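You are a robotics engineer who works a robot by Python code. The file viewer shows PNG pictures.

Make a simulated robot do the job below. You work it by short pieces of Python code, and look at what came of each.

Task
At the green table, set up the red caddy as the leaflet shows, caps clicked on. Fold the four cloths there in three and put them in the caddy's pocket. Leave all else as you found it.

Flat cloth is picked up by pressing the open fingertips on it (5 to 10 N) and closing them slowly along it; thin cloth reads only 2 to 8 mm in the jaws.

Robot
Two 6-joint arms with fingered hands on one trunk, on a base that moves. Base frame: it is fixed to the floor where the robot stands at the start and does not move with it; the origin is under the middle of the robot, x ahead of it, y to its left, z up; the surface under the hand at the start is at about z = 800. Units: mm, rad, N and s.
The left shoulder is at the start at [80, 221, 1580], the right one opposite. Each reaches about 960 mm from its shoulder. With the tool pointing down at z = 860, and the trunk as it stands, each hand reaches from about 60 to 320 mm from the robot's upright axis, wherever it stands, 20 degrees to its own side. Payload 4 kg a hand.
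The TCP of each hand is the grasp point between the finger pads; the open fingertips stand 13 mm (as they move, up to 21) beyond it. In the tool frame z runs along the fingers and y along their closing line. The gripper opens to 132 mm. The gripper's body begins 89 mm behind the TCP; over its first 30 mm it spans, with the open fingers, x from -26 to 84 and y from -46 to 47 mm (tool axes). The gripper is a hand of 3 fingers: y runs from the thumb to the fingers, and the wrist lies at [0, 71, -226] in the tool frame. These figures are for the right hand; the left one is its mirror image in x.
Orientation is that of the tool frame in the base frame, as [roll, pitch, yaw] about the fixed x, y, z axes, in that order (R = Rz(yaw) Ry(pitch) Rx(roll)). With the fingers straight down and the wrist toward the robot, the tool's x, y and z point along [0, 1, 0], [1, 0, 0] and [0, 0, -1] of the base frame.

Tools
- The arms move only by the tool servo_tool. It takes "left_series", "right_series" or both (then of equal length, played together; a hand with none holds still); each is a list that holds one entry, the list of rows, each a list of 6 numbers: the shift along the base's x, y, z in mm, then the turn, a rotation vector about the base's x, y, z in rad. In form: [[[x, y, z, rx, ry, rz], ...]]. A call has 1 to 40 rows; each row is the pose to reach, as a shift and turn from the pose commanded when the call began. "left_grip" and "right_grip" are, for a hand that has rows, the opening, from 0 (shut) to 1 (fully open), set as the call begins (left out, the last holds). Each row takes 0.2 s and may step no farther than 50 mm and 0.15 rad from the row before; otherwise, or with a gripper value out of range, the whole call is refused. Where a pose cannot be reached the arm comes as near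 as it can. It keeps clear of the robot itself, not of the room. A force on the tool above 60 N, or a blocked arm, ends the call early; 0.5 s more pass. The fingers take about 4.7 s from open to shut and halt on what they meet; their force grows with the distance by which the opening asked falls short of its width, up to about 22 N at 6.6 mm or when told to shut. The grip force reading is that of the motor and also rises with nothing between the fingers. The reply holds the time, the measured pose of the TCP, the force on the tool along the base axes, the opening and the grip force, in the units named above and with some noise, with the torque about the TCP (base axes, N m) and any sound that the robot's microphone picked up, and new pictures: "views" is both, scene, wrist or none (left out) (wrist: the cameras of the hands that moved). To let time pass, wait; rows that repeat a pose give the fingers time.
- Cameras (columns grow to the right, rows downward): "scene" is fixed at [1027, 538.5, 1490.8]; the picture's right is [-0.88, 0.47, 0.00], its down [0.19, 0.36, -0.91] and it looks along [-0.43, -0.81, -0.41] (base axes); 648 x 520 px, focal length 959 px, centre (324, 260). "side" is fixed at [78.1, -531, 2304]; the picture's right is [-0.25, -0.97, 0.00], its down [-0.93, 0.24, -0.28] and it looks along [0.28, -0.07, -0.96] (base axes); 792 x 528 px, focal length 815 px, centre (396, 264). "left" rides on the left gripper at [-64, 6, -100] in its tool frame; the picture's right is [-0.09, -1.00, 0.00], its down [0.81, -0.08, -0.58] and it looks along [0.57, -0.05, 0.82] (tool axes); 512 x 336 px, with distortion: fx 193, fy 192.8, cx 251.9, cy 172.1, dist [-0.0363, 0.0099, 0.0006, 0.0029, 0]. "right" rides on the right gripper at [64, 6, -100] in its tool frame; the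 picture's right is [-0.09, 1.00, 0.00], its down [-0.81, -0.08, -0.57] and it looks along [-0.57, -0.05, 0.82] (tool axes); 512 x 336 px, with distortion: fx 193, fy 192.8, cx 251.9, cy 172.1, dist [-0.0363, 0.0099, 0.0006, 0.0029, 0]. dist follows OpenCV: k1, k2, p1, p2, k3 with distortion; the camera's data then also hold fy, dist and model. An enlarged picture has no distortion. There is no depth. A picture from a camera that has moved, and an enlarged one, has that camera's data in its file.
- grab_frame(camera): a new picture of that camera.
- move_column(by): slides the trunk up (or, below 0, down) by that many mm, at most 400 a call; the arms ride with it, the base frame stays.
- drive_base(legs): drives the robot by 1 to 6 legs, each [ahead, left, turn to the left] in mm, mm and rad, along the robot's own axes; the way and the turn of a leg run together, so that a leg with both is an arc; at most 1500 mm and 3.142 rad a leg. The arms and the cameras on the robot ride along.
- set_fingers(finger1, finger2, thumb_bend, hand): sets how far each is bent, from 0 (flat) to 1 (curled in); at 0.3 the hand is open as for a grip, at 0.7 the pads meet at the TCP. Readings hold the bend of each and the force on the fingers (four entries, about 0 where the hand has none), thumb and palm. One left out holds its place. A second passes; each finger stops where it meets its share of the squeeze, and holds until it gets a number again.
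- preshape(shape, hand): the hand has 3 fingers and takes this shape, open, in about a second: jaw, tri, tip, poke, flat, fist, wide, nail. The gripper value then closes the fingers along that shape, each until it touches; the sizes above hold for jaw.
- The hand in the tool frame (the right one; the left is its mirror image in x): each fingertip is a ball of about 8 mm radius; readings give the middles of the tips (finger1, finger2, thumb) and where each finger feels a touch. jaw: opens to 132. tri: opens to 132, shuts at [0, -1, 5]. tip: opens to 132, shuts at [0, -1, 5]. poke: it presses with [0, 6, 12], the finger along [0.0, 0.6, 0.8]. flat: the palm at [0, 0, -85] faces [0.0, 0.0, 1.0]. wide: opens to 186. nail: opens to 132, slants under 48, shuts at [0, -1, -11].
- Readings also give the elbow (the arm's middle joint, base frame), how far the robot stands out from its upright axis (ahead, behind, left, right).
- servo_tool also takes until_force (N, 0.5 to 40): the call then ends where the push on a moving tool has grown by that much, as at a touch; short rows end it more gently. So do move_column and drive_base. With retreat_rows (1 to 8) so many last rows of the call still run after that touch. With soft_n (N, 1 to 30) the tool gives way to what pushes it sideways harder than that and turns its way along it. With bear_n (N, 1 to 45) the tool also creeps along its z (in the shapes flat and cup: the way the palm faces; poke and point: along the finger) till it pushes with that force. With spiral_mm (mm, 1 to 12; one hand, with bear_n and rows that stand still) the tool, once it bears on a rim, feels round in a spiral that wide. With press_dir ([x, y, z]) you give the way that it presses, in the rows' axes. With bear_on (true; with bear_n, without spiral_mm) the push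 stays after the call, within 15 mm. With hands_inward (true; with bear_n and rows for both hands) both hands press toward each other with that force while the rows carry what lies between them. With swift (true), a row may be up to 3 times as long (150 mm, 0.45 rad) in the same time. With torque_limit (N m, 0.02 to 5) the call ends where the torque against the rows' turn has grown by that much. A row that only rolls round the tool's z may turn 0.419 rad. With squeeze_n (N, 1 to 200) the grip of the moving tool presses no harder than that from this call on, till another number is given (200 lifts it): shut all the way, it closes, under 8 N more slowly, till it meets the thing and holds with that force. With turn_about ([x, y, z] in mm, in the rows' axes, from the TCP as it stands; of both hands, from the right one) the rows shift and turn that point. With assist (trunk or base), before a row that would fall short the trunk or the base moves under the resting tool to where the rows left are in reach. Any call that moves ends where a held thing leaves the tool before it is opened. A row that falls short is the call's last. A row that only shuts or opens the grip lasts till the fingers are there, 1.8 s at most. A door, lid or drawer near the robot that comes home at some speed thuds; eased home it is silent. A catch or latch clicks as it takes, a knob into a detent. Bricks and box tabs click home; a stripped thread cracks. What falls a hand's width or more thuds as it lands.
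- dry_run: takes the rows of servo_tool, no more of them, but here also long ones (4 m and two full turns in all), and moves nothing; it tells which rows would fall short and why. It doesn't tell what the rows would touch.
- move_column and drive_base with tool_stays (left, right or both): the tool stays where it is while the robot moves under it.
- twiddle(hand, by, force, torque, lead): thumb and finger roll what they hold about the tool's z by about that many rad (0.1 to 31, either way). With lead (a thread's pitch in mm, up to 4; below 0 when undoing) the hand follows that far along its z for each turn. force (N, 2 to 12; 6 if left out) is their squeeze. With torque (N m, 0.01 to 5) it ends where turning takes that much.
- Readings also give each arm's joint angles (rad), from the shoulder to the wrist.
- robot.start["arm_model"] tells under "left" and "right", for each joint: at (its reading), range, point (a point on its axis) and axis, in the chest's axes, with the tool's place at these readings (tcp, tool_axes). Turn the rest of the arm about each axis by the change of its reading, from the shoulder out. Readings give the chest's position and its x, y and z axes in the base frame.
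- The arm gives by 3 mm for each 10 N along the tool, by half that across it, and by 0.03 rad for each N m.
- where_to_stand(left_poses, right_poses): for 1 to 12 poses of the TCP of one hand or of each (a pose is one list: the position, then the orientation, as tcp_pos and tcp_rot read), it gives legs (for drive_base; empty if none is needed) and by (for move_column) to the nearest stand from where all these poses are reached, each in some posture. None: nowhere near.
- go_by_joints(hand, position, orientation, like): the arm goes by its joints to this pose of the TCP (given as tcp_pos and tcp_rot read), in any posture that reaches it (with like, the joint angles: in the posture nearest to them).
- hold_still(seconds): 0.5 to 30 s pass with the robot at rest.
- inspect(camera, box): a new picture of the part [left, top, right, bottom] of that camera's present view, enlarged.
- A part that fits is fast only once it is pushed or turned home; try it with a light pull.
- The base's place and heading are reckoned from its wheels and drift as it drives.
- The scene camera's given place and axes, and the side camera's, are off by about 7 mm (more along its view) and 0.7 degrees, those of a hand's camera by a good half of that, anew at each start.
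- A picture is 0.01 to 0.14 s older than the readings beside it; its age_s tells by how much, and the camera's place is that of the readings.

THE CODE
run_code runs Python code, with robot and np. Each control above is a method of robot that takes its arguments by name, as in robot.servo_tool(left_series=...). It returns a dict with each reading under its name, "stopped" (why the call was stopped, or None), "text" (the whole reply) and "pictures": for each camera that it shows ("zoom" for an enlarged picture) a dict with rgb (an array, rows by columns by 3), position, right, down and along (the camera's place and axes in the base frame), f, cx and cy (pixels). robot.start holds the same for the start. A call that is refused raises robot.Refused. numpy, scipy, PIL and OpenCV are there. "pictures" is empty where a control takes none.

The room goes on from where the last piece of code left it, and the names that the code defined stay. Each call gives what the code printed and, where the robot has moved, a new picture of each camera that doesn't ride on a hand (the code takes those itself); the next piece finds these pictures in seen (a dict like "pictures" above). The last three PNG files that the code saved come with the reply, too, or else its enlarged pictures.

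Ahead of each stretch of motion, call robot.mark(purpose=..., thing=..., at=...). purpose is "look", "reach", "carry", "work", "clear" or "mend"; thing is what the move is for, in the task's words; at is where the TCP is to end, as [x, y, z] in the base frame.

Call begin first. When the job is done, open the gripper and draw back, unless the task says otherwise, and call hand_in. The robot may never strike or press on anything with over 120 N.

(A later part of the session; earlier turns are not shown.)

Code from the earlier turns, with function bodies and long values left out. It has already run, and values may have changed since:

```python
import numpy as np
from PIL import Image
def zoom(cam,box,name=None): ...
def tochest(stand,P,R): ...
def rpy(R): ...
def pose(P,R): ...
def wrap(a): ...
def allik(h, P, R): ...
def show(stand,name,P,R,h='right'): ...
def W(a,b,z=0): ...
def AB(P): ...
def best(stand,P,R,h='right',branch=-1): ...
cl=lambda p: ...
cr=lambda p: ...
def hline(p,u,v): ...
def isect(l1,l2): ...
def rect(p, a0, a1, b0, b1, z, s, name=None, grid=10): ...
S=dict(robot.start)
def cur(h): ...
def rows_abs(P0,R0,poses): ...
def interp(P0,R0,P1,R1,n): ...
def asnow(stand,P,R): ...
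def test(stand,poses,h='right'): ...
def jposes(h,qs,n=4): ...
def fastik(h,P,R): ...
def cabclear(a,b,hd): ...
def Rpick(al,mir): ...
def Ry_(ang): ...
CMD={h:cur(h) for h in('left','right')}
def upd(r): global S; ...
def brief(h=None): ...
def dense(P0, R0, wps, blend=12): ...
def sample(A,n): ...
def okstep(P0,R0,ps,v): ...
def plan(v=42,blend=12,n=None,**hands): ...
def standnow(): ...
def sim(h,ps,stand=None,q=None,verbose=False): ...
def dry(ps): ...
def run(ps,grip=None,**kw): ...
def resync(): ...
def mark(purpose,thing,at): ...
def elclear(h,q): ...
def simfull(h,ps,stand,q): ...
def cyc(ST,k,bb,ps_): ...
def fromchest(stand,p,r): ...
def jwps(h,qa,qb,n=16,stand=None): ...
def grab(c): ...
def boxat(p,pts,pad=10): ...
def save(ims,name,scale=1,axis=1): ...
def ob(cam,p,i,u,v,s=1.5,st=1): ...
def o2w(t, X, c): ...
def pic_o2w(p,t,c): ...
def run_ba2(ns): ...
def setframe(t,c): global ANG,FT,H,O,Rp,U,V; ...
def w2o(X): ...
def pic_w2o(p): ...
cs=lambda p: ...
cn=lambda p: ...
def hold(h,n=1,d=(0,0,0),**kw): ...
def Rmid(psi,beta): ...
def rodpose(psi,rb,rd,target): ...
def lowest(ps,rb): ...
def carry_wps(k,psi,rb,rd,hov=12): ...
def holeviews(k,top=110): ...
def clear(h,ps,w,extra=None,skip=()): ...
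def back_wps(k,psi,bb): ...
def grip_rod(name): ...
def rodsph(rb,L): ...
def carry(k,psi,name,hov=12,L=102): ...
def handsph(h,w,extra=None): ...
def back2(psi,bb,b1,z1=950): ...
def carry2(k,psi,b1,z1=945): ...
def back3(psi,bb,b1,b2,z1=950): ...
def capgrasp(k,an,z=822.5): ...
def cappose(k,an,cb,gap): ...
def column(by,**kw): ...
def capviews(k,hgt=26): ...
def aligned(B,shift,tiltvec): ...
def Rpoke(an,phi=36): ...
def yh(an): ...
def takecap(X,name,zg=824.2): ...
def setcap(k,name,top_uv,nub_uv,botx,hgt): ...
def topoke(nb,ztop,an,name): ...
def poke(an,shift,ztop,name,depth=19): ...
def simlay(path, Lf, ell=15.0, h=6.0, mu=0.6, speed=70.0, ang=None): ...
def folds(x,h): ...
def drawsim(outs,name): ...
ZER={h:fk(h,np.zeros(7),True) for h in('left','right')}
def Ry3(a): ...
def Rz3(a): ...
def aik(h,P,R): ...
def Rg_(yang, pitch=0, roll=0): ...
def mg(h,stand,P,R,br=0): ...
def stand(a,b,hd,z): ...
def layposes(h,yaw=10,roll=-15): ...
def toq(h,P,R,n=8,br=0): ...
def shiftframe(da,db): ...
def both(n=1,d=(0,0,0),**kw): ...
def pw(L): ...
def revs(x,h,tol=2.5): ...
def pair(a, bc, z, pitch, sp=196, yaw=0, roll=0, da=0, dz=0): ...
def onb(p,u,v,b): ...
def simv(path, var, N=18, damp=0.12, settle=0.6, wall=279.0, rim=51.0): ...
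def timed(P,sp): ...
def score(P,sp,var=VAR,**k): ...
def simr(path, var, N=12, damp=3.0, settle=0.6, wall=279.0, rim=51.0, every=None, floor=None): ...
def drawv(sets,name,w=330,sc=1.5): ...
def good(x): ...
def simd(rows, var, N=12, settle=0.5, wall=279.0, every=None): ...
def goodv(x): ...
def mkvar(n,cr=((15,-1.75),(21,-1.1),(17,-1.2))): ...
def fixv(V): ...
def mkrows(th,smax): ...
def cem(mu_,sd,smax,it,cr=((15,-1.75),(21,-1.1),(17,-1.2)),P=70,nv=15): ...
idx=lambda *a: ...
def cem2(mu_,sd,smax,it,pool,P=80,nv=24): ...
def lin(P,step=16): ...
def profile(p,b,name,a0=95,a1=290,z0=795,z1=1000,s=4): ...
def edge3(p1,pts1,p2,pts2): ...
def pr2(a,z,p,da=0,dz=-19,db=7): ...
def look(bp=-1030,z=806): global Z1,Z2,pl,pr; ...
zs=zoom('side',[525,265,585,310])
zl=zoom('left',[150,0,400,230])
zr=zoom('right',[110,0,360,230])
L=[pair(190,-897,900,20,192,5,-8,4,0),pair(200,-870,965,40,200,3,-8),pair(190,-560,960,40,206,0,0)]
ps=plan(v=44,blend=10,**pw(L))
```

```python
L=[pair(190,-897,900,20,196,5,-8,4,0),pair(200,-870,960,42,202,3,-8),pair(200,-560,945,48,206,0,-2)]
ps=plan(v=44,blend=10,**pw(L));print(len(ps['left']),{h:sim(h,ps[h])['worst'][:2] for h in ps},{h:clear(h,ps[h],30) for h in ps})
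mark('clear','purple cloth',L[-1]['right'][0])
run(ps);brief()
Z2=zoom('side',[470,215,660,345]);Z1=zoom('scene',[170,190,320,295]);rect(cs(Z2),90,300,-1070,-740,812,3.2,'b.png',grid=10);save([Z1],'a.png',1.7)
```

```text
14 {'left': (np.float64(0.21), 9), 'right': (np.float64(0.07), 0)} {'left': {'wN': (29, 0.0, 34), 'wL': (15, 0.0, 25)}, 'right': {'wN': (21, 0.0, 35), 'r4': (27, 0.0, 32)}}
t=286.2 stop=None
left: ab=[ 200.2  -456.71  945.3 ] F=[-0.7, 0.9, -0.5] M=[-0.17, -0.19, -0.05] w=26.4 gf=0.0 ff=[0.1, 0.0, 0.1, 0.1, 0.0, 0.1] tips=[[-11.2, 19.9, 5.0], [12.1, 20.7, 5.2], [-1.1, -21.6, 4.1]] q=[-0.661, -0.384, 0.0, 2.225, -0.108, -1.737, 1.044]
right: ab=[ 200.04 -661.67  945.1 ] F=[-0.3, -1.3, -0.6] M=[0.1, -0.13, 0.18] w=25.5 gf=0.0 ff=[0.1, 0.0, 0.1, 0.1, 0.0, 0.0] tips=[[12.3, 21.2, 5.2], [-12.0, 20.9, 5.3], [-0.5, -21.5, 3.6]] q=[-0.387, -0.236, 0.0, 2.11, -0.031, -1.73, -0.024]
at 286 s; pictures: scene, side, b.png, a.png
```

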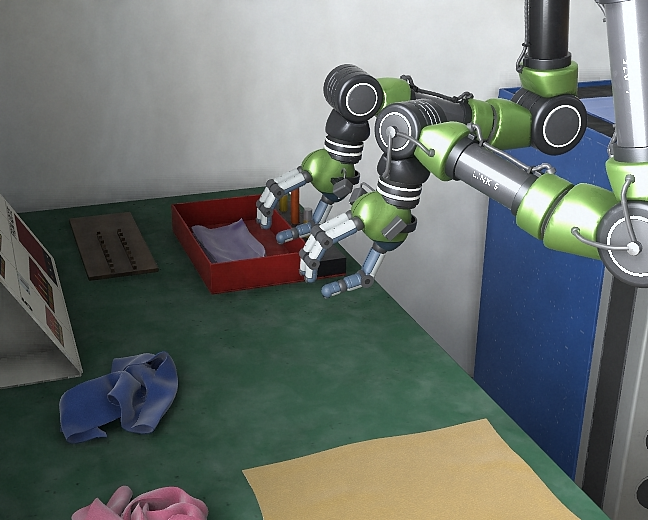

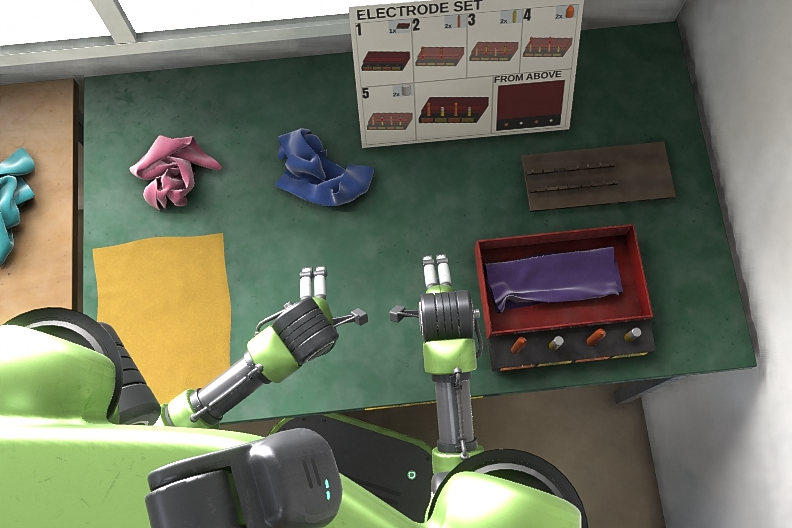

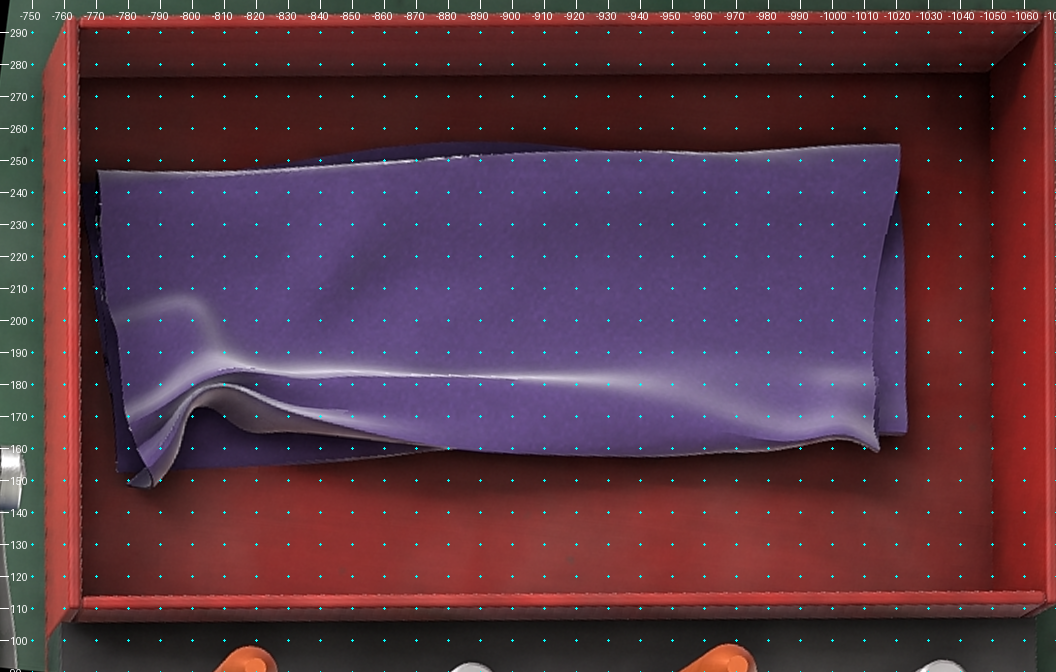

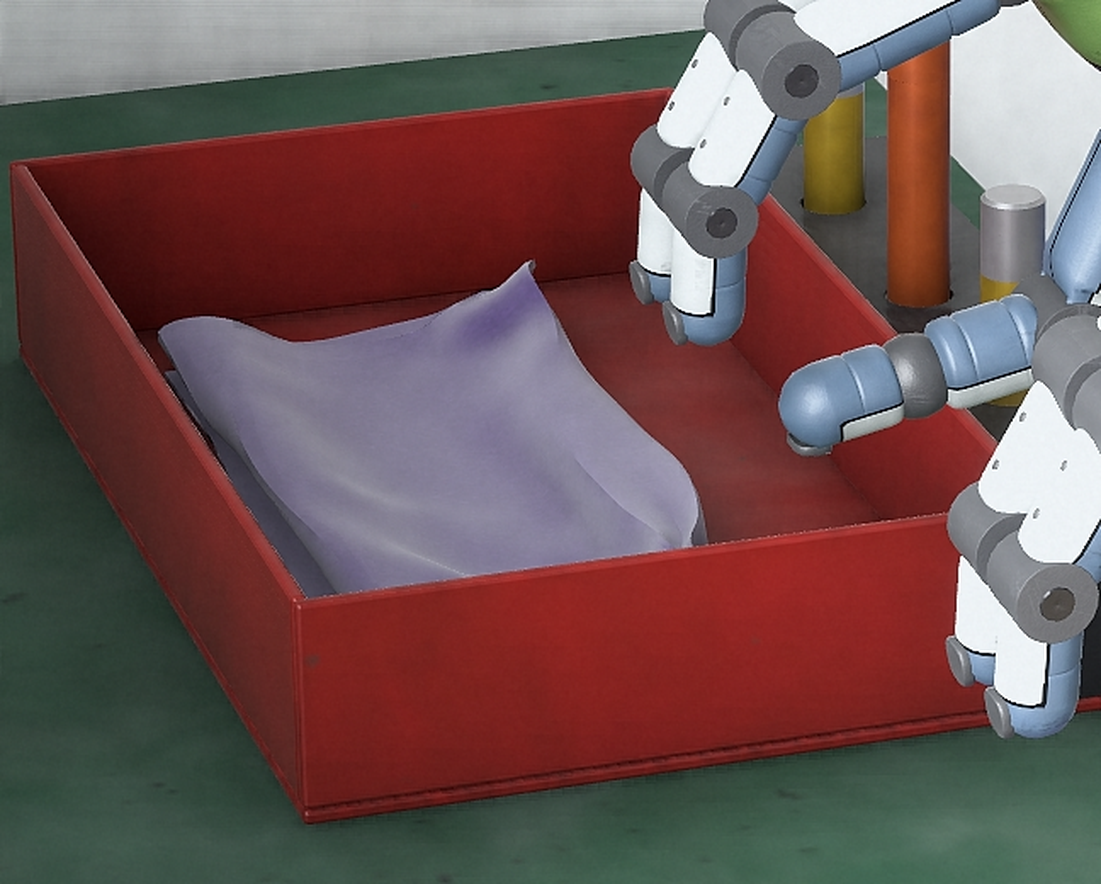

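```python
x,y,hd,zc_=standnow()
PK={'left':(59,-45),'right':(62,-250)}
for z in(1455,1475,1490,1505):
    print(z,[((yaw,r),[round(float(mg(h,(x,y,hd,z),W(*PK[h],zz),Rg_(yaw,p,r))),2) for h in PK for zz,p in((815,0),(860,15))]) for yaw,r in((0,0),(-8,0))])
for z in(1490,1530,1580):
  for a,bc_,zz,p in((150,-160,960,45),(220,-180,1060,60),(260,-200,1110,70),(300,-300,1130,72),(300,-450,1160,72),(260,-620,1170,70),(245,-900,1170,68)):
    print(z,(a,bc_,zz,p),[[round(float(mg(h,(x,y,hd,z),*pair(a,bc_,zz,p,203,0,r)[h])),2) for h in PK] for r in(0,-10)])
```

```text
1455 [((0, 0), [0.04, 0.14, 0.15, 0.12]), ((-8, 0), [0.11, 0.23, 0.2, 0.19])]
1475 [((0, 0), [0.08, 0.19, 0.21, 0.18]), ((-8, 0), [0.15, 0.28, 0.26, 0.24])]
1490 [((0, 0), [0.12, 0.23, 0.27, 0.22]), ((-8, 0), [0.19, 0.32, 0.31, 0.29])]
1505 [((0, 0), [0.16, 0.27, 0.2, 0.27]), ((-8, 0), [0.22, 0.36, 0.27, 0.33])]
1490 (150, -160, 960, 45) [[0.28, 0.27], [0.08, 0.16]]
1490 (220, -180, 1060, 60) [[0.13, 0.26], [0.06, 0.15]]
1490 (260, -200, 1110, 70) [[0.06, 0.33], [0.11, 0.24]]
1490 (300, -300, 1130, 72) [[-0.44, 0.36], [-0.28, 0.29]]
1490 (300, -450, 1160, 72) [[-0.05, 0.31], [-0.07, 0.27]]
1490 (260, -620, 1170, 70) [[-0.02, 0.19], [0.12, 0.18]]
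1490 (245, -900, 1170, 68) [[0.1, 0.13], [0.22, 0.23]]
1530 (150, -160, 960, 45) [[0.28, 0.39], [0.2, 0.28]]
1530 (220, -180, 1060, 60) [[0.23, 0.36], [0.18, 0.26]]
1530 (260, -200, 1110, 70) [[0.16, 0.43], [0.21, 0.33]]
1530 (300, -300, 1130, 72) [[-0.5, 0.47], [-0.33, 0.39]]
1530 (300, -450, 1160, 72) [[0.04, 0.4], [0.02, 0.39]]
1530 (260, -620, 1170, 70) [[0.1, 0.26], [0.22, 0.25]]
1530 (245, -900, 1170, 68) [[0.19, 0.23], [0.3, 0.34]]
1580 (150, -160, 960, 45) [[0.28, 0.46], [0.22, 0.42]]
1580 (220, -180, 1060, 60) [[0.32, 0.5], [0.32, 0.39]]
1580 (260, -200, 1110, 70) [[0.19, 0.56], [0.29, 0.46]]
1580 (300, -300, 1130, 72) [[-0.53, 0.6], [-0.36, 0.51]]
1580 (300, -450, 1160, 72) [[0.17, 0.44], [0.16, 0.48]]
1580 (260, -620, 1170, 70) [[0.24, 0.26], [0.32, 0.29]]
1580 (245, -900, 1170, 68) [[0.3, 0.35], [0.42, 0.47]]
at 286 s; pictures: none, as the robot has not moved
```

```python
for z in(1490,1580):
  for zz in(960,1040,1120):
    for a in(200,270,330):
      best=[]
      for p in(30,40,50,60,70):
        for r in(10,0,-10):
          m=min(min(mg(h,(x,y,hd,z),*pair(a,bc_,zz,p,203,0,r)[h]) for h in PK) for bc_ in(-180,-230,-280,-330,-380,-430,-480))
          best.append((round(float(m),2),p,r))
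      print(z,zz,a,sorted(best)[::-1][:3])
```

```text
1490 960 200 [(-0.26, 30, 0), (-0.28, 30, 10), (-0.31, 30, -10)]
1490 960 270 [(-0.05, 30, 0), (-0.13, 30, 10), (-0.13, 30, -10)]
1490 960 330 [(0.07, 40, 0), (0.06, 40, 10), (0.05, 40, -10)]
1490 1040 200 [(-0.31, 30, 0), (-0.35, 40, 0), (-0.36, 70, 10)]
1490 1040 270 [(-0.1, 40, 0), (-0.2, 40, 10), (-0.21, 40, -10)]
1490 1040 330 [(-0.0, 50, 0), (-0.0, 50, -10), (-0.03, 50, 10)]
1490 1120 200 [(-0.37, 70, 10), (-0.38, 70, -10), (-0.38, 40, 0)]
1490 1120 270 [(-0.18, 50, 0), (-0.26, 50, 10), (-0.29, 60, 0)]
1490 1120 330 [(-0.03, 60, 0), (-0.04, 60, -10), (-0.07, 60, 10)]
1580 960 200 [(-0.23, 70, 10), (-0.23, 70, -10), (-0.27, 30, 0)]
1580 960 270 [(-0.01, 30, 0), (-0.01, 30, -10), (-0.03, 30, 10)]
1580 960 330 [(0.14, 30, 10), (0.06, 40, 10), (0.05, 40, 0)]
1580 1040 200 [(-0.27, 30, 0), (-0.29, 30, 10), (-0.31, 70, 10)]
1580 1040 270 [(-0.02, 30, 0), (-0.1, 30, 10), (-0.11, 30, -10)]
1580 1040 330 [(0.07, 40, 10), (0.07, 40, -10), (0.06, 40, 0)]
1580 1120 200 [(-0.28, 30, 0), (-0.34, 30, 10), (-0.34, 30, -10)]
1580 1120 270 [(-0.07, 40, 0), (-0.16, 40, 10), (-0.18, 40, -10)]
1580 1120 330 [(-0.01, 50, 0), (-0.02, 50, -10), (-0.04, 50, 10)]
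at 286 s; pictures: none, as the robot has not moved
```

```python
for z in(1490,1540,1580):
  for zz in(1160,):
    for a in(360,390,420,450):
      best=[]
      for p in(45,50,55,60,65,70,75):
        for r in(10,0,-10):
          m=min(min(mg(h,(x,y,hd,z),*pair(a,bc_,zz,p,203,0,r)[h]) for h in PK) for bc_ in(-180,-230,-280,-330,-380,-430,-480,-560))
          best.append((round(float(m),2),p,r))
      print(z,zz,a,sorted(best)[::-1][:3])
```

```text
1490 1160 360 [(0.0, 65, 0), (-0.01, 70, 10), (-0.01, 70, 0)]
1490 1160 390 [(0.08, 70, 10), (0.08, 70, -10), (0.07, 70, 0)]
1490 1160 420 [(0.15, 75, 10), (0.15, 75, 0), (0.15, 75, -10)]
1490 1160 450 [(0.23, 75, 10), (0.23, 75, 0), (0.23, 75, -10)]
1540 1160 360 [(0.06, 60, 0), (0.01, 60, -10), (-0.02, 65, 0)]
1540 1160 390 [(0.12, 65, 10), (0.11, 65, -10), (0.1, 65, 0)]
1540 1160 420 [(0.23, 65, 0), (0.17, 65, -10), (0.16, 70, 0)]
1540 1160 450 [(0.32, 70, 0), (0.31, 70, -10), (0.28, 70, 10)]
1580 1160 360 [(0.07, 55, 0), (0.03, 55, -10), (0.0, 55, 10)]
1580 1160 390 [(0.12, 60, 10), (0.12, 60, 0), (0.11, 60, -10)]
1580 1160 420 [(0.23, 60, 0), (0.18, 65, 0), (0.17, 65, 10)]
1580 1160 450 [(0.36, 65, 0), (0.3, 65, -10), (0.28, 65, 10)]
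at 286 s; pictures: none, as the robot has not moved
```

```python
zs=zoom('side',[85,225,245,420]);rect(cs(zs),0,400,-300,0,801,2.2,'a.png',grid=20)
def pmin(ps): return {h:round(float(min(mg(h,standnow(),P,R) for P,R in ps[h])),2) for h in ps}
L=[pair(370,-470,925,48,206,0,0),pair(385,-290,915,48,206,0,0),pair(250,-140,885,35,206,-3,0),pair(70,-147,858,15,206,-3,0,-3)]
ps=plan(v=47,blend=20,**pw(L));print(len(ps['left']),pmin(ps),{h:clear(h,ps[h],30) for h in ps},dry(ps).split('\n')[0])
print([round(float(mg('left',standnow(),P,R)),2) for P,R in ps['left']])
LC=[pair(60,-147,815,0,205,-3),pair(90,-140,865,18,203,-3),pair(190,-125,975,48,202),pair(300,-125,1100,70,201),pair(425,-200,1165,78,200),pair(450,-330,1165,78,200),pair(420,-520,1165,76,200,0,-5),pair(290,-760,1165,74,200,5,-10),pair(245,-900,1165,72,200,5,-10)]
pc={h:sample(dense(*LC[0][h],[x_[h] for x_ in LC[1:]],14),36) for h in CMD};print(pmin(pc));print([round(float(mg('left',standnow(),P,R)),2) for P,R in pc['left']]);print([round(float(mg('right',standnow(),P,R)),2) for P,R in pc['right']])
```

```text
18 {'left': 0.14, 'right': 0.16} {'left': {}, 'right': {}} every row is in reach
[0.28, 0.29, 0.3, 0.29, 0.25, 0.21, 0.16, 0.18, 0.22, 0.2, 0.21, 0.23, 0.21, 0.17, 0.15, 0.14, 0.15, 0.16]
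{'left': 0.08, 'right': 0.17}
[0.08, 0.11, 0.14, 0.14, 0.13, 0.12, 0.12, 0.12, 0.12, 0.12, 0.14, 0.17, 0.18, 0.17, 0.18, 0.19, 0.17, 0.16, 0.15, 0.15, 0.14, 0.15, 0.16, 0.19, 0.21, 0.23, 0.22, 0.2, 0.19, 0.18, 0.19, 0.19, 0.2, 0.21, 0.23, 0.25]
[0.17, 0.17, 0.17, 0.17, 0.18, 0.19, 0.21, 0.23, 0.25, 0.28, 0.31, 0.36, 0.39, 0.42, 0.46, 0.49, 0.5, 0.49, 0.49, 0.48, 0.45, 0.43, 0.41, 0.4, 0.38, 0.36, 0.35, 0.34, 0.33, 0.32, 0.32, 0.31, 0.29, 0.28, 0.27, 0.26]
at 286 s; pictures: scene, side, a.png
```

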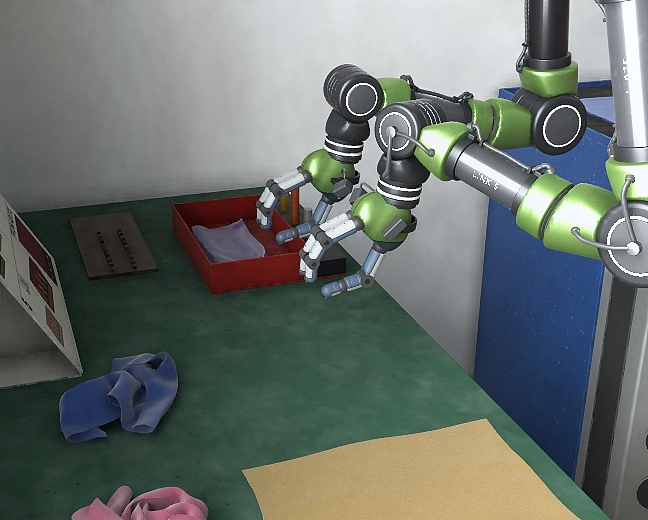

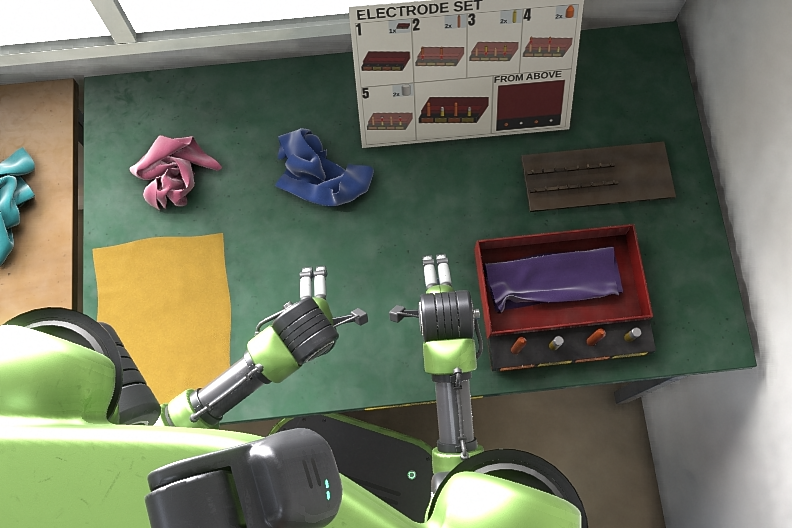

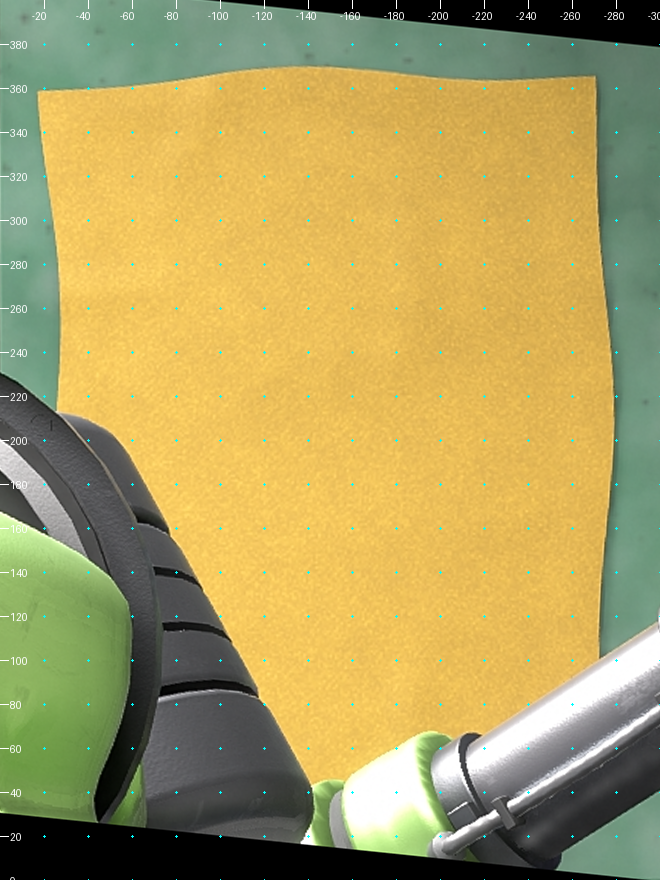

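```python
import inspect as _i
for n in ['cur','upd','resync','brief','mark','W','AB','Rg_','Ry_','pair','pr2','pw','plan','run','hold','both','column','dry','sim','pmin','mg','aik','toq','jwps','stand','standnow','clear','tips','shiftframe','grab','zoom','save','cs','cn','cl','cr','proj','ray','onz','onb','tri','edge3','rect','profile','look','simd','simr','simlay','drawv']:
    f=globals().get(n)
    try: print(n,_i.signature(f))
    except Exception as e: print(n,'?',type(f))
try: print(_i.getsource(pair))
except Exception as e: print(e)
print(len(L),len(LC))
print(brief(S) if 'S' in globals() else None)
```

```text
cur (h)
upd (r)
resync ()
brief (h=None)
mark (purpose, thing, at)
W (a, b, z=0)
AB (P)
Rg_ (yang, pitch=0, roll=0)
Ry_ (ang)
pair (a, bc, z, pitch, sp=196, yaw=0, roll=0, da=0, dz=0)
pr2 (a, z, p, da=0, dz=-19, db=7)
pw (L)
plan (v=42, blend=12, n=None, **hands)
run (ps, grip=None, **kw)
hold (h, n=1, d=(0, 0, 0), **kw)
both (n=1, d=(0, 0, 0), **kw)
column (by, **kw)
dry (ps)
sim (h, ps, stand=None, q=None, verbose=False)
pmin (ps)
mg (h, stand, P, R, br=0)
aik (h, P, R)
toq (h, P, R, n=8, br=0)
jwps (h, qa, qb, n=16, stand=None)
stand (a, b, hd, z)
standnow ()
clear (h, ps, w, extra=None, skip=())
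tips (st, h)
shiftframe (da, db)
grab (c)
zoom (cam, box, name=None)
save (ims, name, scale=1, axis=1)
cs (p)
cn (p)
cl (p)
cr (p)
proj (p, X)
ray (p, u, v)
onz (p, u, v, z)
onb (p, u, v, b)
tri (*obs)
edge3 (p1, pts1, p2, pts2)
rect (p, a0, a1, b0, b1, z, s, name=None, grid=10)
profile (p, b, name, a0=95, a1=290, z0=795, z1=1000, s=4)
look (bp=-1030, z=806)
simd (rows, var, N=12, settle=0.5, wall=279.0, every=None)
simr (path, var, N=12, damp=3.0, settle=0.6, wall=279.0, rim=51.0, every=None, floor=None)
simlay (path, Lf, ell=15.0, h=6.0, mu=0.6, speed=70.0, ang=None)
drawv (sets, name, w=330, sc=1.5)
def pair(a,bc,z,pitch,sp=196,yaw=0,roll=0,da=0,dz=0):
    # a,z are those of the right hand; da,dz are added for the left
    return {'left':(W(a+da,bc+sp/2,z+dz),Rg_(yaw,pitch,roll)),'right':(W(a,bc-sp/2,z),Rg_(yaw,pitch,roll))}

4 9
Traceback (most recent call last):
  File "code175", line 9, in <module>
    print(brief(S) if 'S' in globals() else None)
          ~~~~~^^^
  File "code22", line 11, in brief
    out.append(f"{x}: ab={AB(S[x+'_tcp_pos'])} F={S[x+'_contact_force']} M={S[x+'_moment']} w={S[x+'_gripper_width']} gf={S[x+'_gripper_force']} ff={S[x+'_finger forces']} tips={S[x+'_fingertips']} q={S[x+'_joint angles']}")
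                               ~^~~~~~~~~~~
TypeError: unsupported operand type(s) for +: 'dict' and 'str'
at 286 s; pictures: none, as the robot has not moved
```

```python
brief()
```

```text
t=286.2 stop=None
left: ab=[ 200.2  -456.71  945.3 ] F=[-0.7, 0.9, -0.5] M=[-0.17, -0.19, -0.05] w=26.4 gf=0.0 ff=[0.1, 0.0, 0.1, 0.1, 0.0, 0.1] tips=[[-11.2, 19.9, 5.0], [12.1, 20.7, 5.2], [-1.1, -21.6, 4.1]] q=[-0.661, -0.384, 0.0, 2.225, -0.108, -1.737, 1.044]
right: ab=[ 200.04 -661.67  945.1 ] F=[-0.3, -1.3, -0.6] M=[0.1, -0.13, 0.18] w=25.5 gf=0.0 ff=[0.1, 0.0, 0.1, 0.1, 0.0, 0.0] tips=[[12.3, 21.2, 5.2], [-12.0, 20.9, 5.3], [-0.5, -21.5, 3.6]] q=[-0.387, -0.236, 0.0, 2.11, -0.031, -1.73, -0.024]
at 286 s; pictures: none, as the robot has not moved
```

```python
p1=grab('scene');p2=grab('side')
save([p1['rgb']],'a.png',2)
save([p2['rgb']],'b.png',2)
```

```text
at 286 s; pictures: a.png, b.png
```

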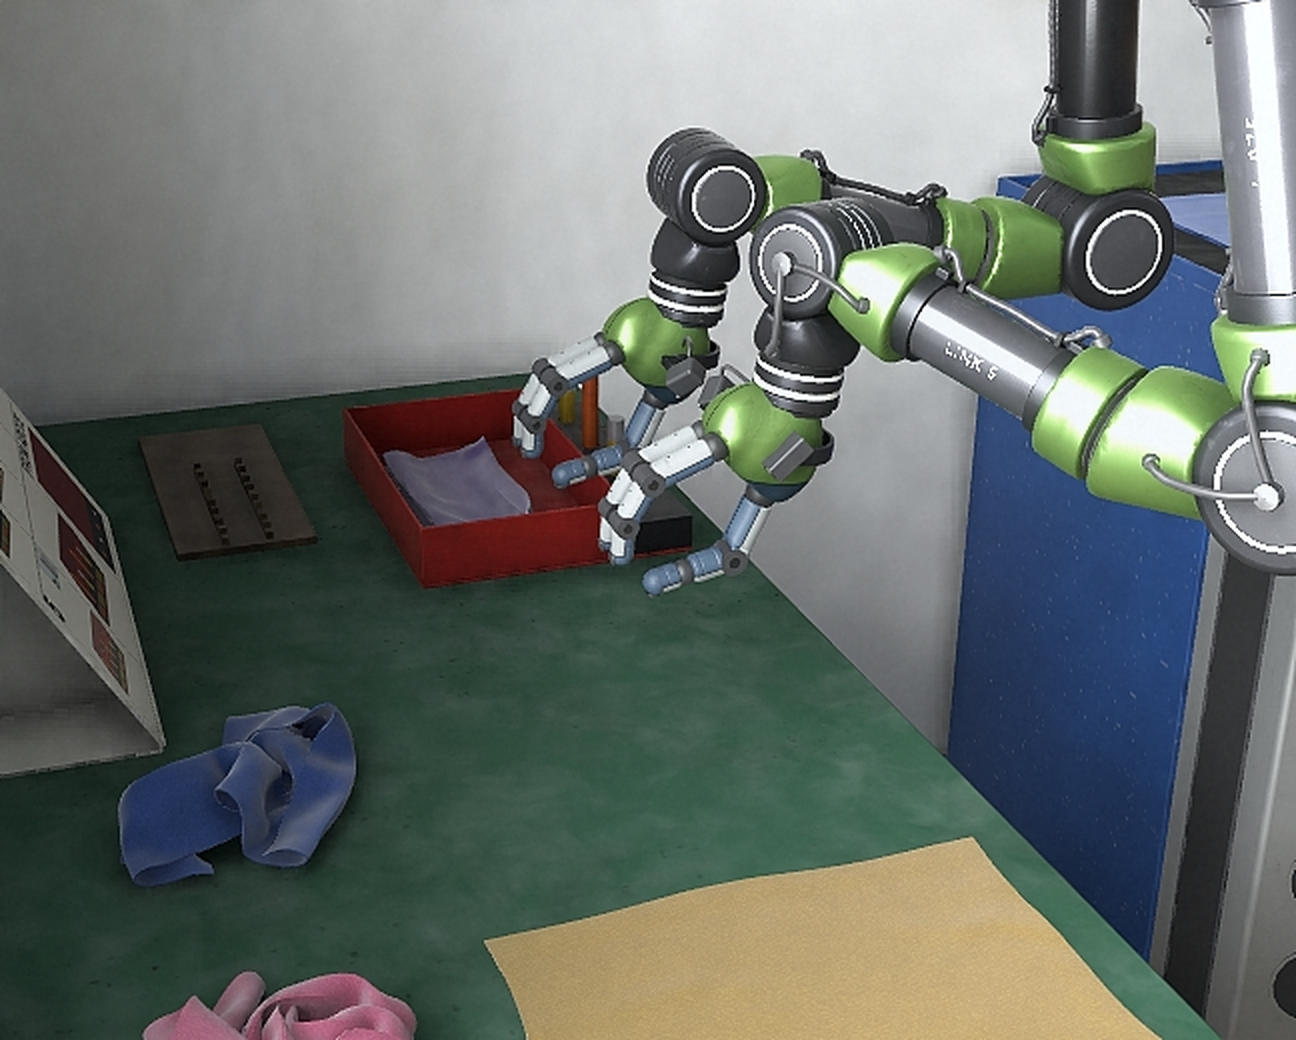

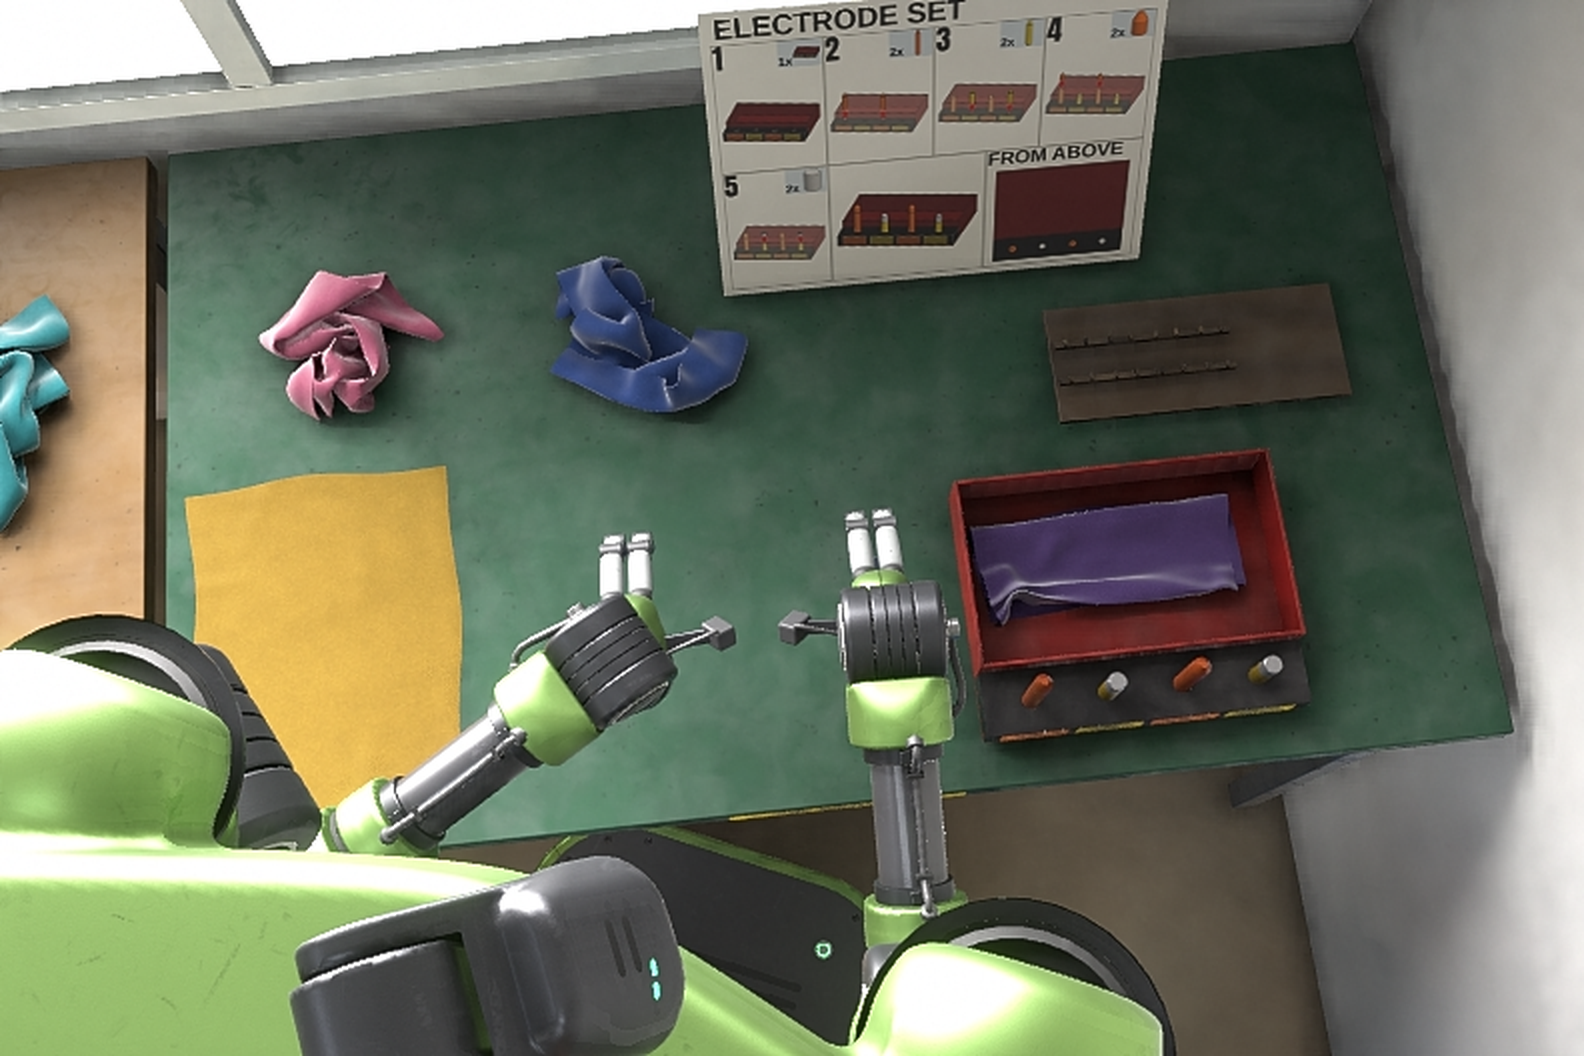

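```python
L=[pair(370,-470,925,48,206),pair(385,-290,915,48,206),pair(250,-140,885,35,206,-3),pair(70,-147,858,15,206,-3,0,-3)]
ps=plan(v=42,blend=40,**pw(L))
print(len(ps['left']),pmin(ps));print(dry(ps))
```

```text
20 {'left': 0.14, 'right': 0.16}
every row is in reach
left fingertips at the last pose, as now bent (base frame): [[405.0, -73.0, 858.0], [410.0, -49.0, 859.0], [367.0, -53.0, 848.0]]
right fingertips at the last pose, as now bent (base frame): [[384.0, -253.0, 859.0], [379.0, -276.0, 859.0], [342.0, -257.0, 849.0]]
at 286 s; pictures: scene, side
```

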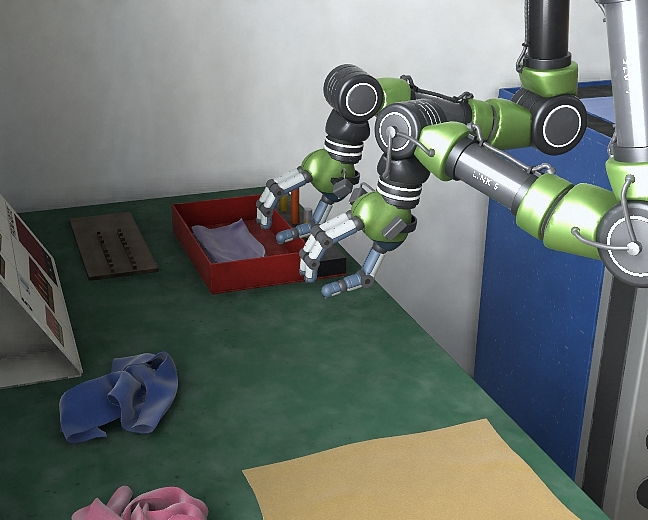

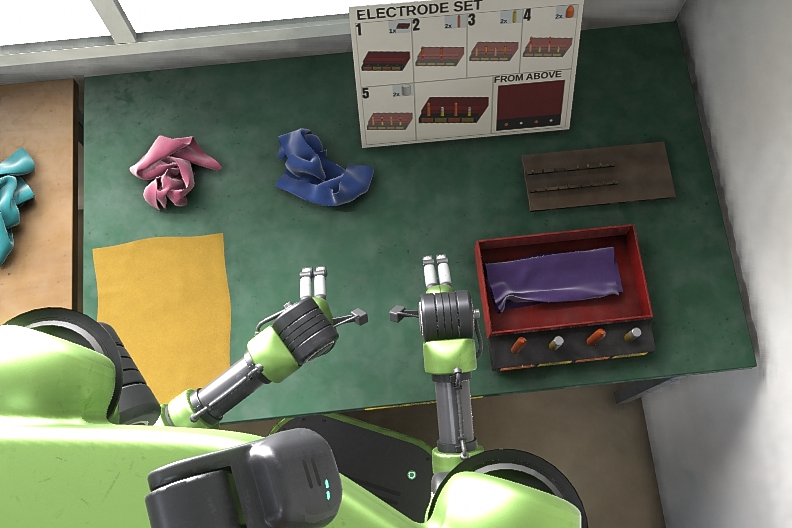

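```python
mark('reach','yellow cloth',W(59,-45,818))
run(ps,grip={'left':0.21,'right':0.21});brief()
pl=grab('left');pr=grab('right')
A=rect(cl(pl),0,130,-110,10,801,5,'a.png',10);B=rect(cr(pr),0,130,-310,-190,801,5,'b.png',10)
save([np.array(Image.open('a.png')),np.array(Image.open('b.png'))],'a.png');save([pl,pr],'b.png',1.6)
```

```text
t=290.5 stop=stopped in row 20 (left hand): the arm was blocked (arm near the other arm); the commanded pose is now the measured one
left: ab=[117.17 -39.92 864.3 ] F=[1.2, 0.8, 0.7] M=[-0.16, 0.19, 0.0] w=28.4 gf=0.1 ff=[0.0, 0.0, 0.1, 0.1, 0.0, 0.1] tips=[[-12.5, 22.1, 4.4], [12.2, 22.1, 4.1], [0.5, -22.9, 3.8]] q=[1.381, -0.372, 0.0, 2.079, -0.298, -1.864, -1.089]
right: ab=[ 119.96 -245.06  865.4 ] F=[-0.5, -0.4, -0.1] M=[0.04, -0.11, 0.03] w=27.8 gf=0.0 ff=[0.0, 0.1, 0.1, 0.0, 0.0, 0.0] tips=[[12.4, 22.8, 4.9], [-12.0, 21.1, 5.0], [0.2, -23.1, 3.9]] q=[-1.309, 0.351, 0.0, 1.29, 0.293, -1.815, 1.0]
at 290 s; pictures: scene, side, a.png, b.png
```

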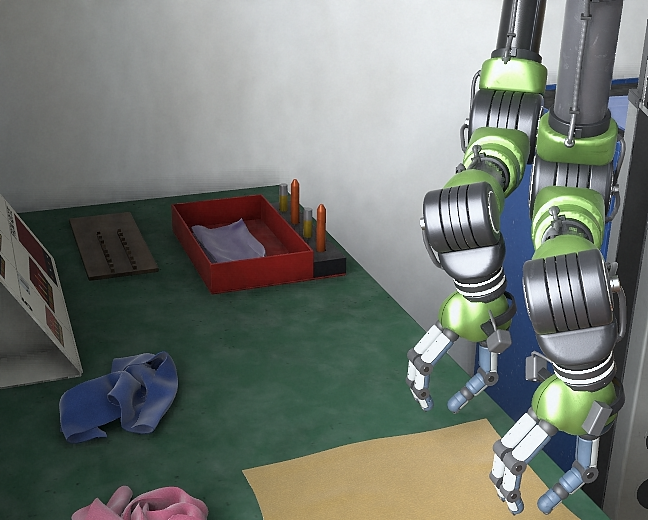

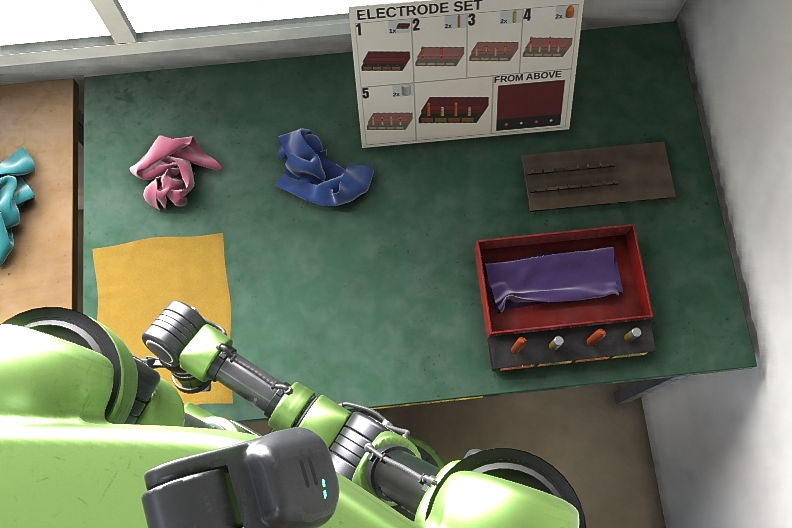

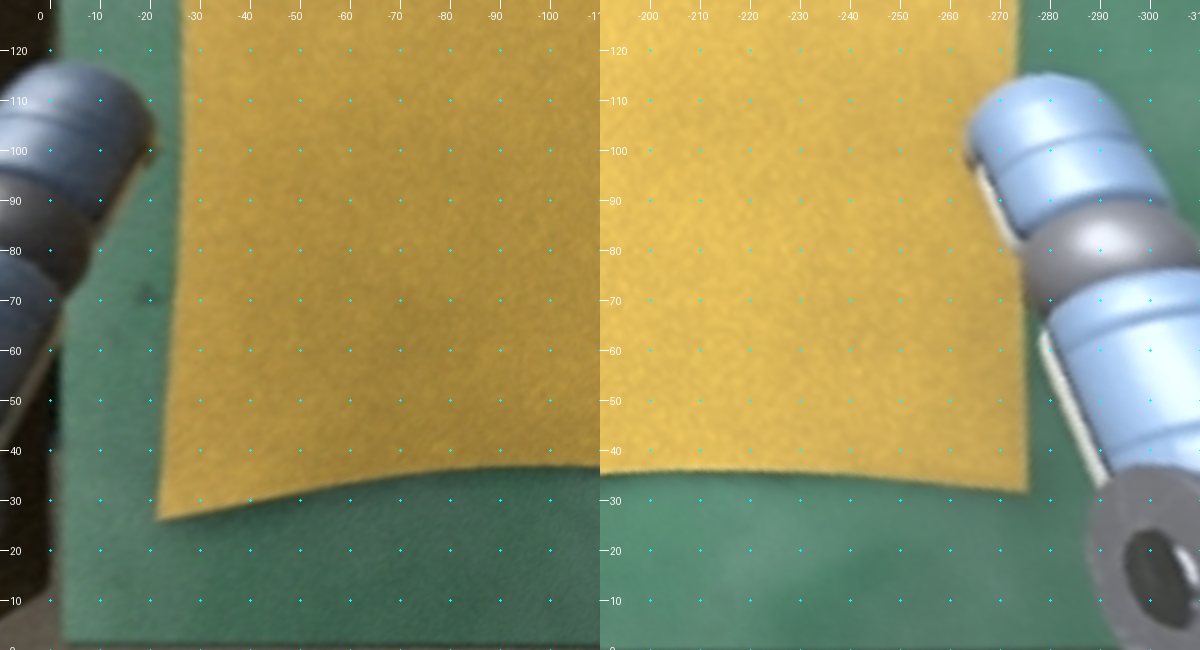

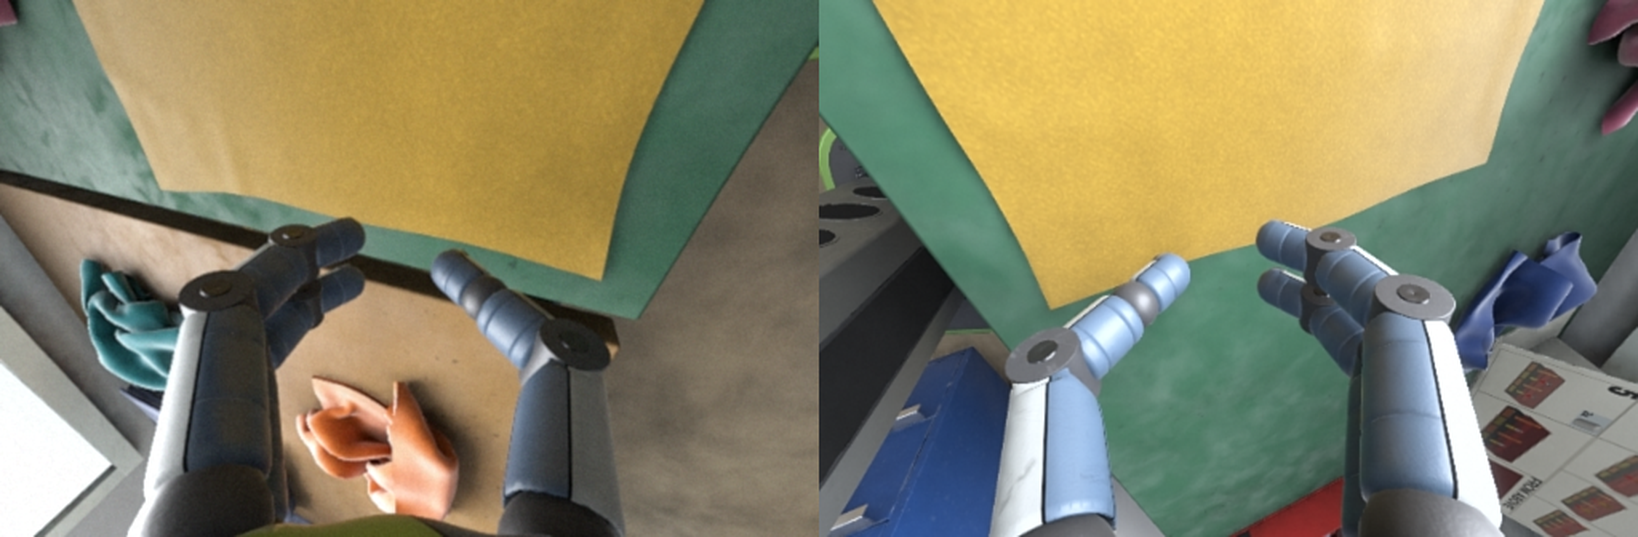

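```python
print([k for k in S if k not in('text','pictures')])
print(AB(S['left_elbow']),AB(S['right_elbow']),AB(S['chest position']))
print(robot.start['arm_model'])
```

```text
['stopped', 't', 'left_tcp_pos', 'left_tcp_rot', 'left_contact_force', 'left_moment', 'left_gripper_width', 'left_gripper_force', 'left_shape', 'left_bend', 'left_finger forces', 'left_fingertips', 'left_joint angles', 'left_elbow', 'right_tcp_pos', 'right_tcp_rot', 'right_contact_force', 'right_moment', 'right_gripper_width', 'right_gripper_force', 'right_shape', 'right_bend', 'right_finger forces', 'right_fingertips', 'right_joint angles', 'right_elbow', "left joints allow a turn about the tool's z of", "right joints allow a turn about the tool's z of", 'trunk travel left (down, up)', 'robot x, y, heading', 'stands out', 'chest position', 'chest axes', 'stops so far', 'stopped in row 20 (left hand)']
[ -91.83 -327.75 1093.  ] [-107.15 -520.97 1117.  ] [-192.76 -413.28 1455.8 ]
{'left': {'at': [-0.61121, 0.32585, 0.0, 1.08682, 0.4126, -1.98217, 0.66427], 'range': [[-1.8675, 1.8675], [-1.15192, 2.16421], [0.0, 0.0], [0.03491, 2.56563], [-2.86234, 2.86234], [-2.00713, 2.00713], [-3.00197, 3.00197]], 'point': [[76.0, 223.3, 103.6], [76.2, 223.2, 0.0], [106.0, 202.3, -106.5], [204.8, 133.2, -342.7], [288.5, 74.5, -397.1], [476.7, -57.3, -433.1], [431.9, -57.3, -486.8]], 'axis': [[-0.0024, 0.0015, 1.0], [-0.5738, -0.819, -0.0002], [0.0, 0.0, 0.0], [-0.5738, -0.819, -0.0002], [-0.8091, 0.5669, 0.1548], [-0.4748, -0.7859, 0.3961], [0.6408, -0.0003, 0.7677]], 'slides': [False, False, False, False, False, False, False], 'tcp': [406.6, -57.5, -658.9], 'tool_axes': [[0.002, 1.0, -0.0013], [1.0, -0.002, 0.0026], [0.0026, -0.0013, -1.0]]}, 'right': {'at': [0.6072, 0.41766, 0.0, 1.01945, -0.41574, -2.00381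, -0.6723], 'range': [[-1.8675, 1.8675], [-1.15192, 2.16421], [0.0, 0.0], [0.03491, 2.56563], [-2.86234, 2.86234], [-2.00713, 2.00713], [-3.00197, 3.00197]], 'point': [[76.0, -218.3, 104.3], [76.2, -218.5, 0.6], [114.0, -244.7, -102.1], [230.4, -325.6, -326.2], [315.5, -384.6, -378.1], [504.8, -516.2, -408.5], [460.0, -516.3, -462.3]], 'axis': [[0.0024, -0.0015, -1.0], [-0.5706, -0.8212, -0.0001], [0.0, 0.0, 0.0], [-0.5706, -0.8212, -0.0001], [0.8142, -0.5657, -0.1306], [-0.4787, -0.7814, 0.4003], [-0.6398, -0.0017, -0.7685]], 'slides': [False, False, False, False, False, False, False], 'tcp': [435.0, -516.7, -634.4], 'tool_axes': [[0.0002, 1.0, -0.0024], [1.0, -0.0001, 0.0039], [0.0039, -0.0024, -1.0]]}}
at 290 s; pictures: none, as the robot has not moved
```

```python
def segd(p,q,r,s):
    t=np.linspace(0,1,15)[:,None];A=p+(q-p)*t;B=r+(s-r)*t
    return np.linalg.norm(A[:,None]-B[None],axis=2).min()
def links(h,st,P,R):
    Pc,Rc=tochest(st,P,R);o=aik(h,Pc,Rc)
    if not o: return None
    p0,R0z,pts,ax=ZER[h];wt=R0z.T@(pts[5]-p0)
    return pts[1],o[0][2],Pc+Rc@wt,o[0][0]
def armd(st,pp):
    a=links('left',st,*pp['left']);b=links('right',st,*pp['right'])
    if a is None or b is None: return -1
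    return round(min(segd(a[i],a[i+1],b[j],b[j+1]) for i in(0,1) for j in (0,1)))
st=standnow();print(armd(st,{h:cur(h) for h in CMD}))
for zt in (1455,1480,1510,1540,1570,1600,1630):
    s_=(*st[:3],zt)
    out=[]
    for pp in [pair(62,-147,817,0,205,-3,0,-3),pair(90,-140,865,18,203,-3),pair(190,-125,975,48,202),pair(300,-125,1100,70,201),pair(425,-200,1165,78,200)]:
        out.append((armd(s_,pp),round(mg('left',s_,*pp['left']),2),round(mg('right',s_,*pp['right']),2)))
    print(zt,out)
print(S['trunk travel left (down, up)'])
```

```text
109
1455 [(132, np.float64(0.06), np.float64(0.16)), (92, np.float64(0.15), np.float64(0.17)), (69, np.float64(0.13), np.float64(0.23)), (106, np.float64(0.17), np.float64(0.36)), (183, np.float64(0.19), np.float64(0.5))]
1480 [(132, np.float64(0.12), np.float64(0.24)), (91, np.float64(0.21), np.float64(0.25)), (68, np.float64(0.2), np.float64(0.3)), (105, np.float64(0.24), np.float64(0.42)), (182, np.float64(0.24), np.float64(0.56))]
1510 [(133, np.float64(0.19), np.float64(0.2)), (92, np.float64(0.29), np.float64(0.34)), (66, np.float64(0.29), np.float64(0.38)), (104, np.float64(0.31), np.float64(0.49)), (179, np.float64(0.29), np.float64(0.63))]
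1540 [(-1, np.float64(0.26), -1), (94, np.float64(0.35), np.float64(0.43)), (66, np.float64(0.34), np.float64(0.47)), (104, np.float64(0.35), np.float64(0.54)), (177, np.float64(0.32), np.float64(0.7))]
1570 [(-1, np.float64(0.34), -1), (96, np.float64(0.35), np.float64(0.39)), (65, np.float64(0.34), np.float64(0.47)), (103, np.float64(0.35), np.float64(0.54)), (176, np.float64(0.28), np.float64(0.77))]
1600 [(-1, np.float64(0.37), -1), (96, np.float64(0.36), np.float64(0.13)), (66, np.float64(0.34), np.float64(0.47)), (103, np.float64(0.34), np.float64(0.54)), (175, np.float64(0.25), np.float64(0.78))]
1630 [(-1, np.float64(0.41), -1), (-1, np.float64(0.38), -1), (70, np.float64(0.34), np.float64(0.47)), (103, np.float64(0.34), np.float64(0.54)), (174, np.float64(0.24), np.float64(0.78))]
[-708.0, 132.0]
at 290 s; pictures: none, as the robot has not moved
```

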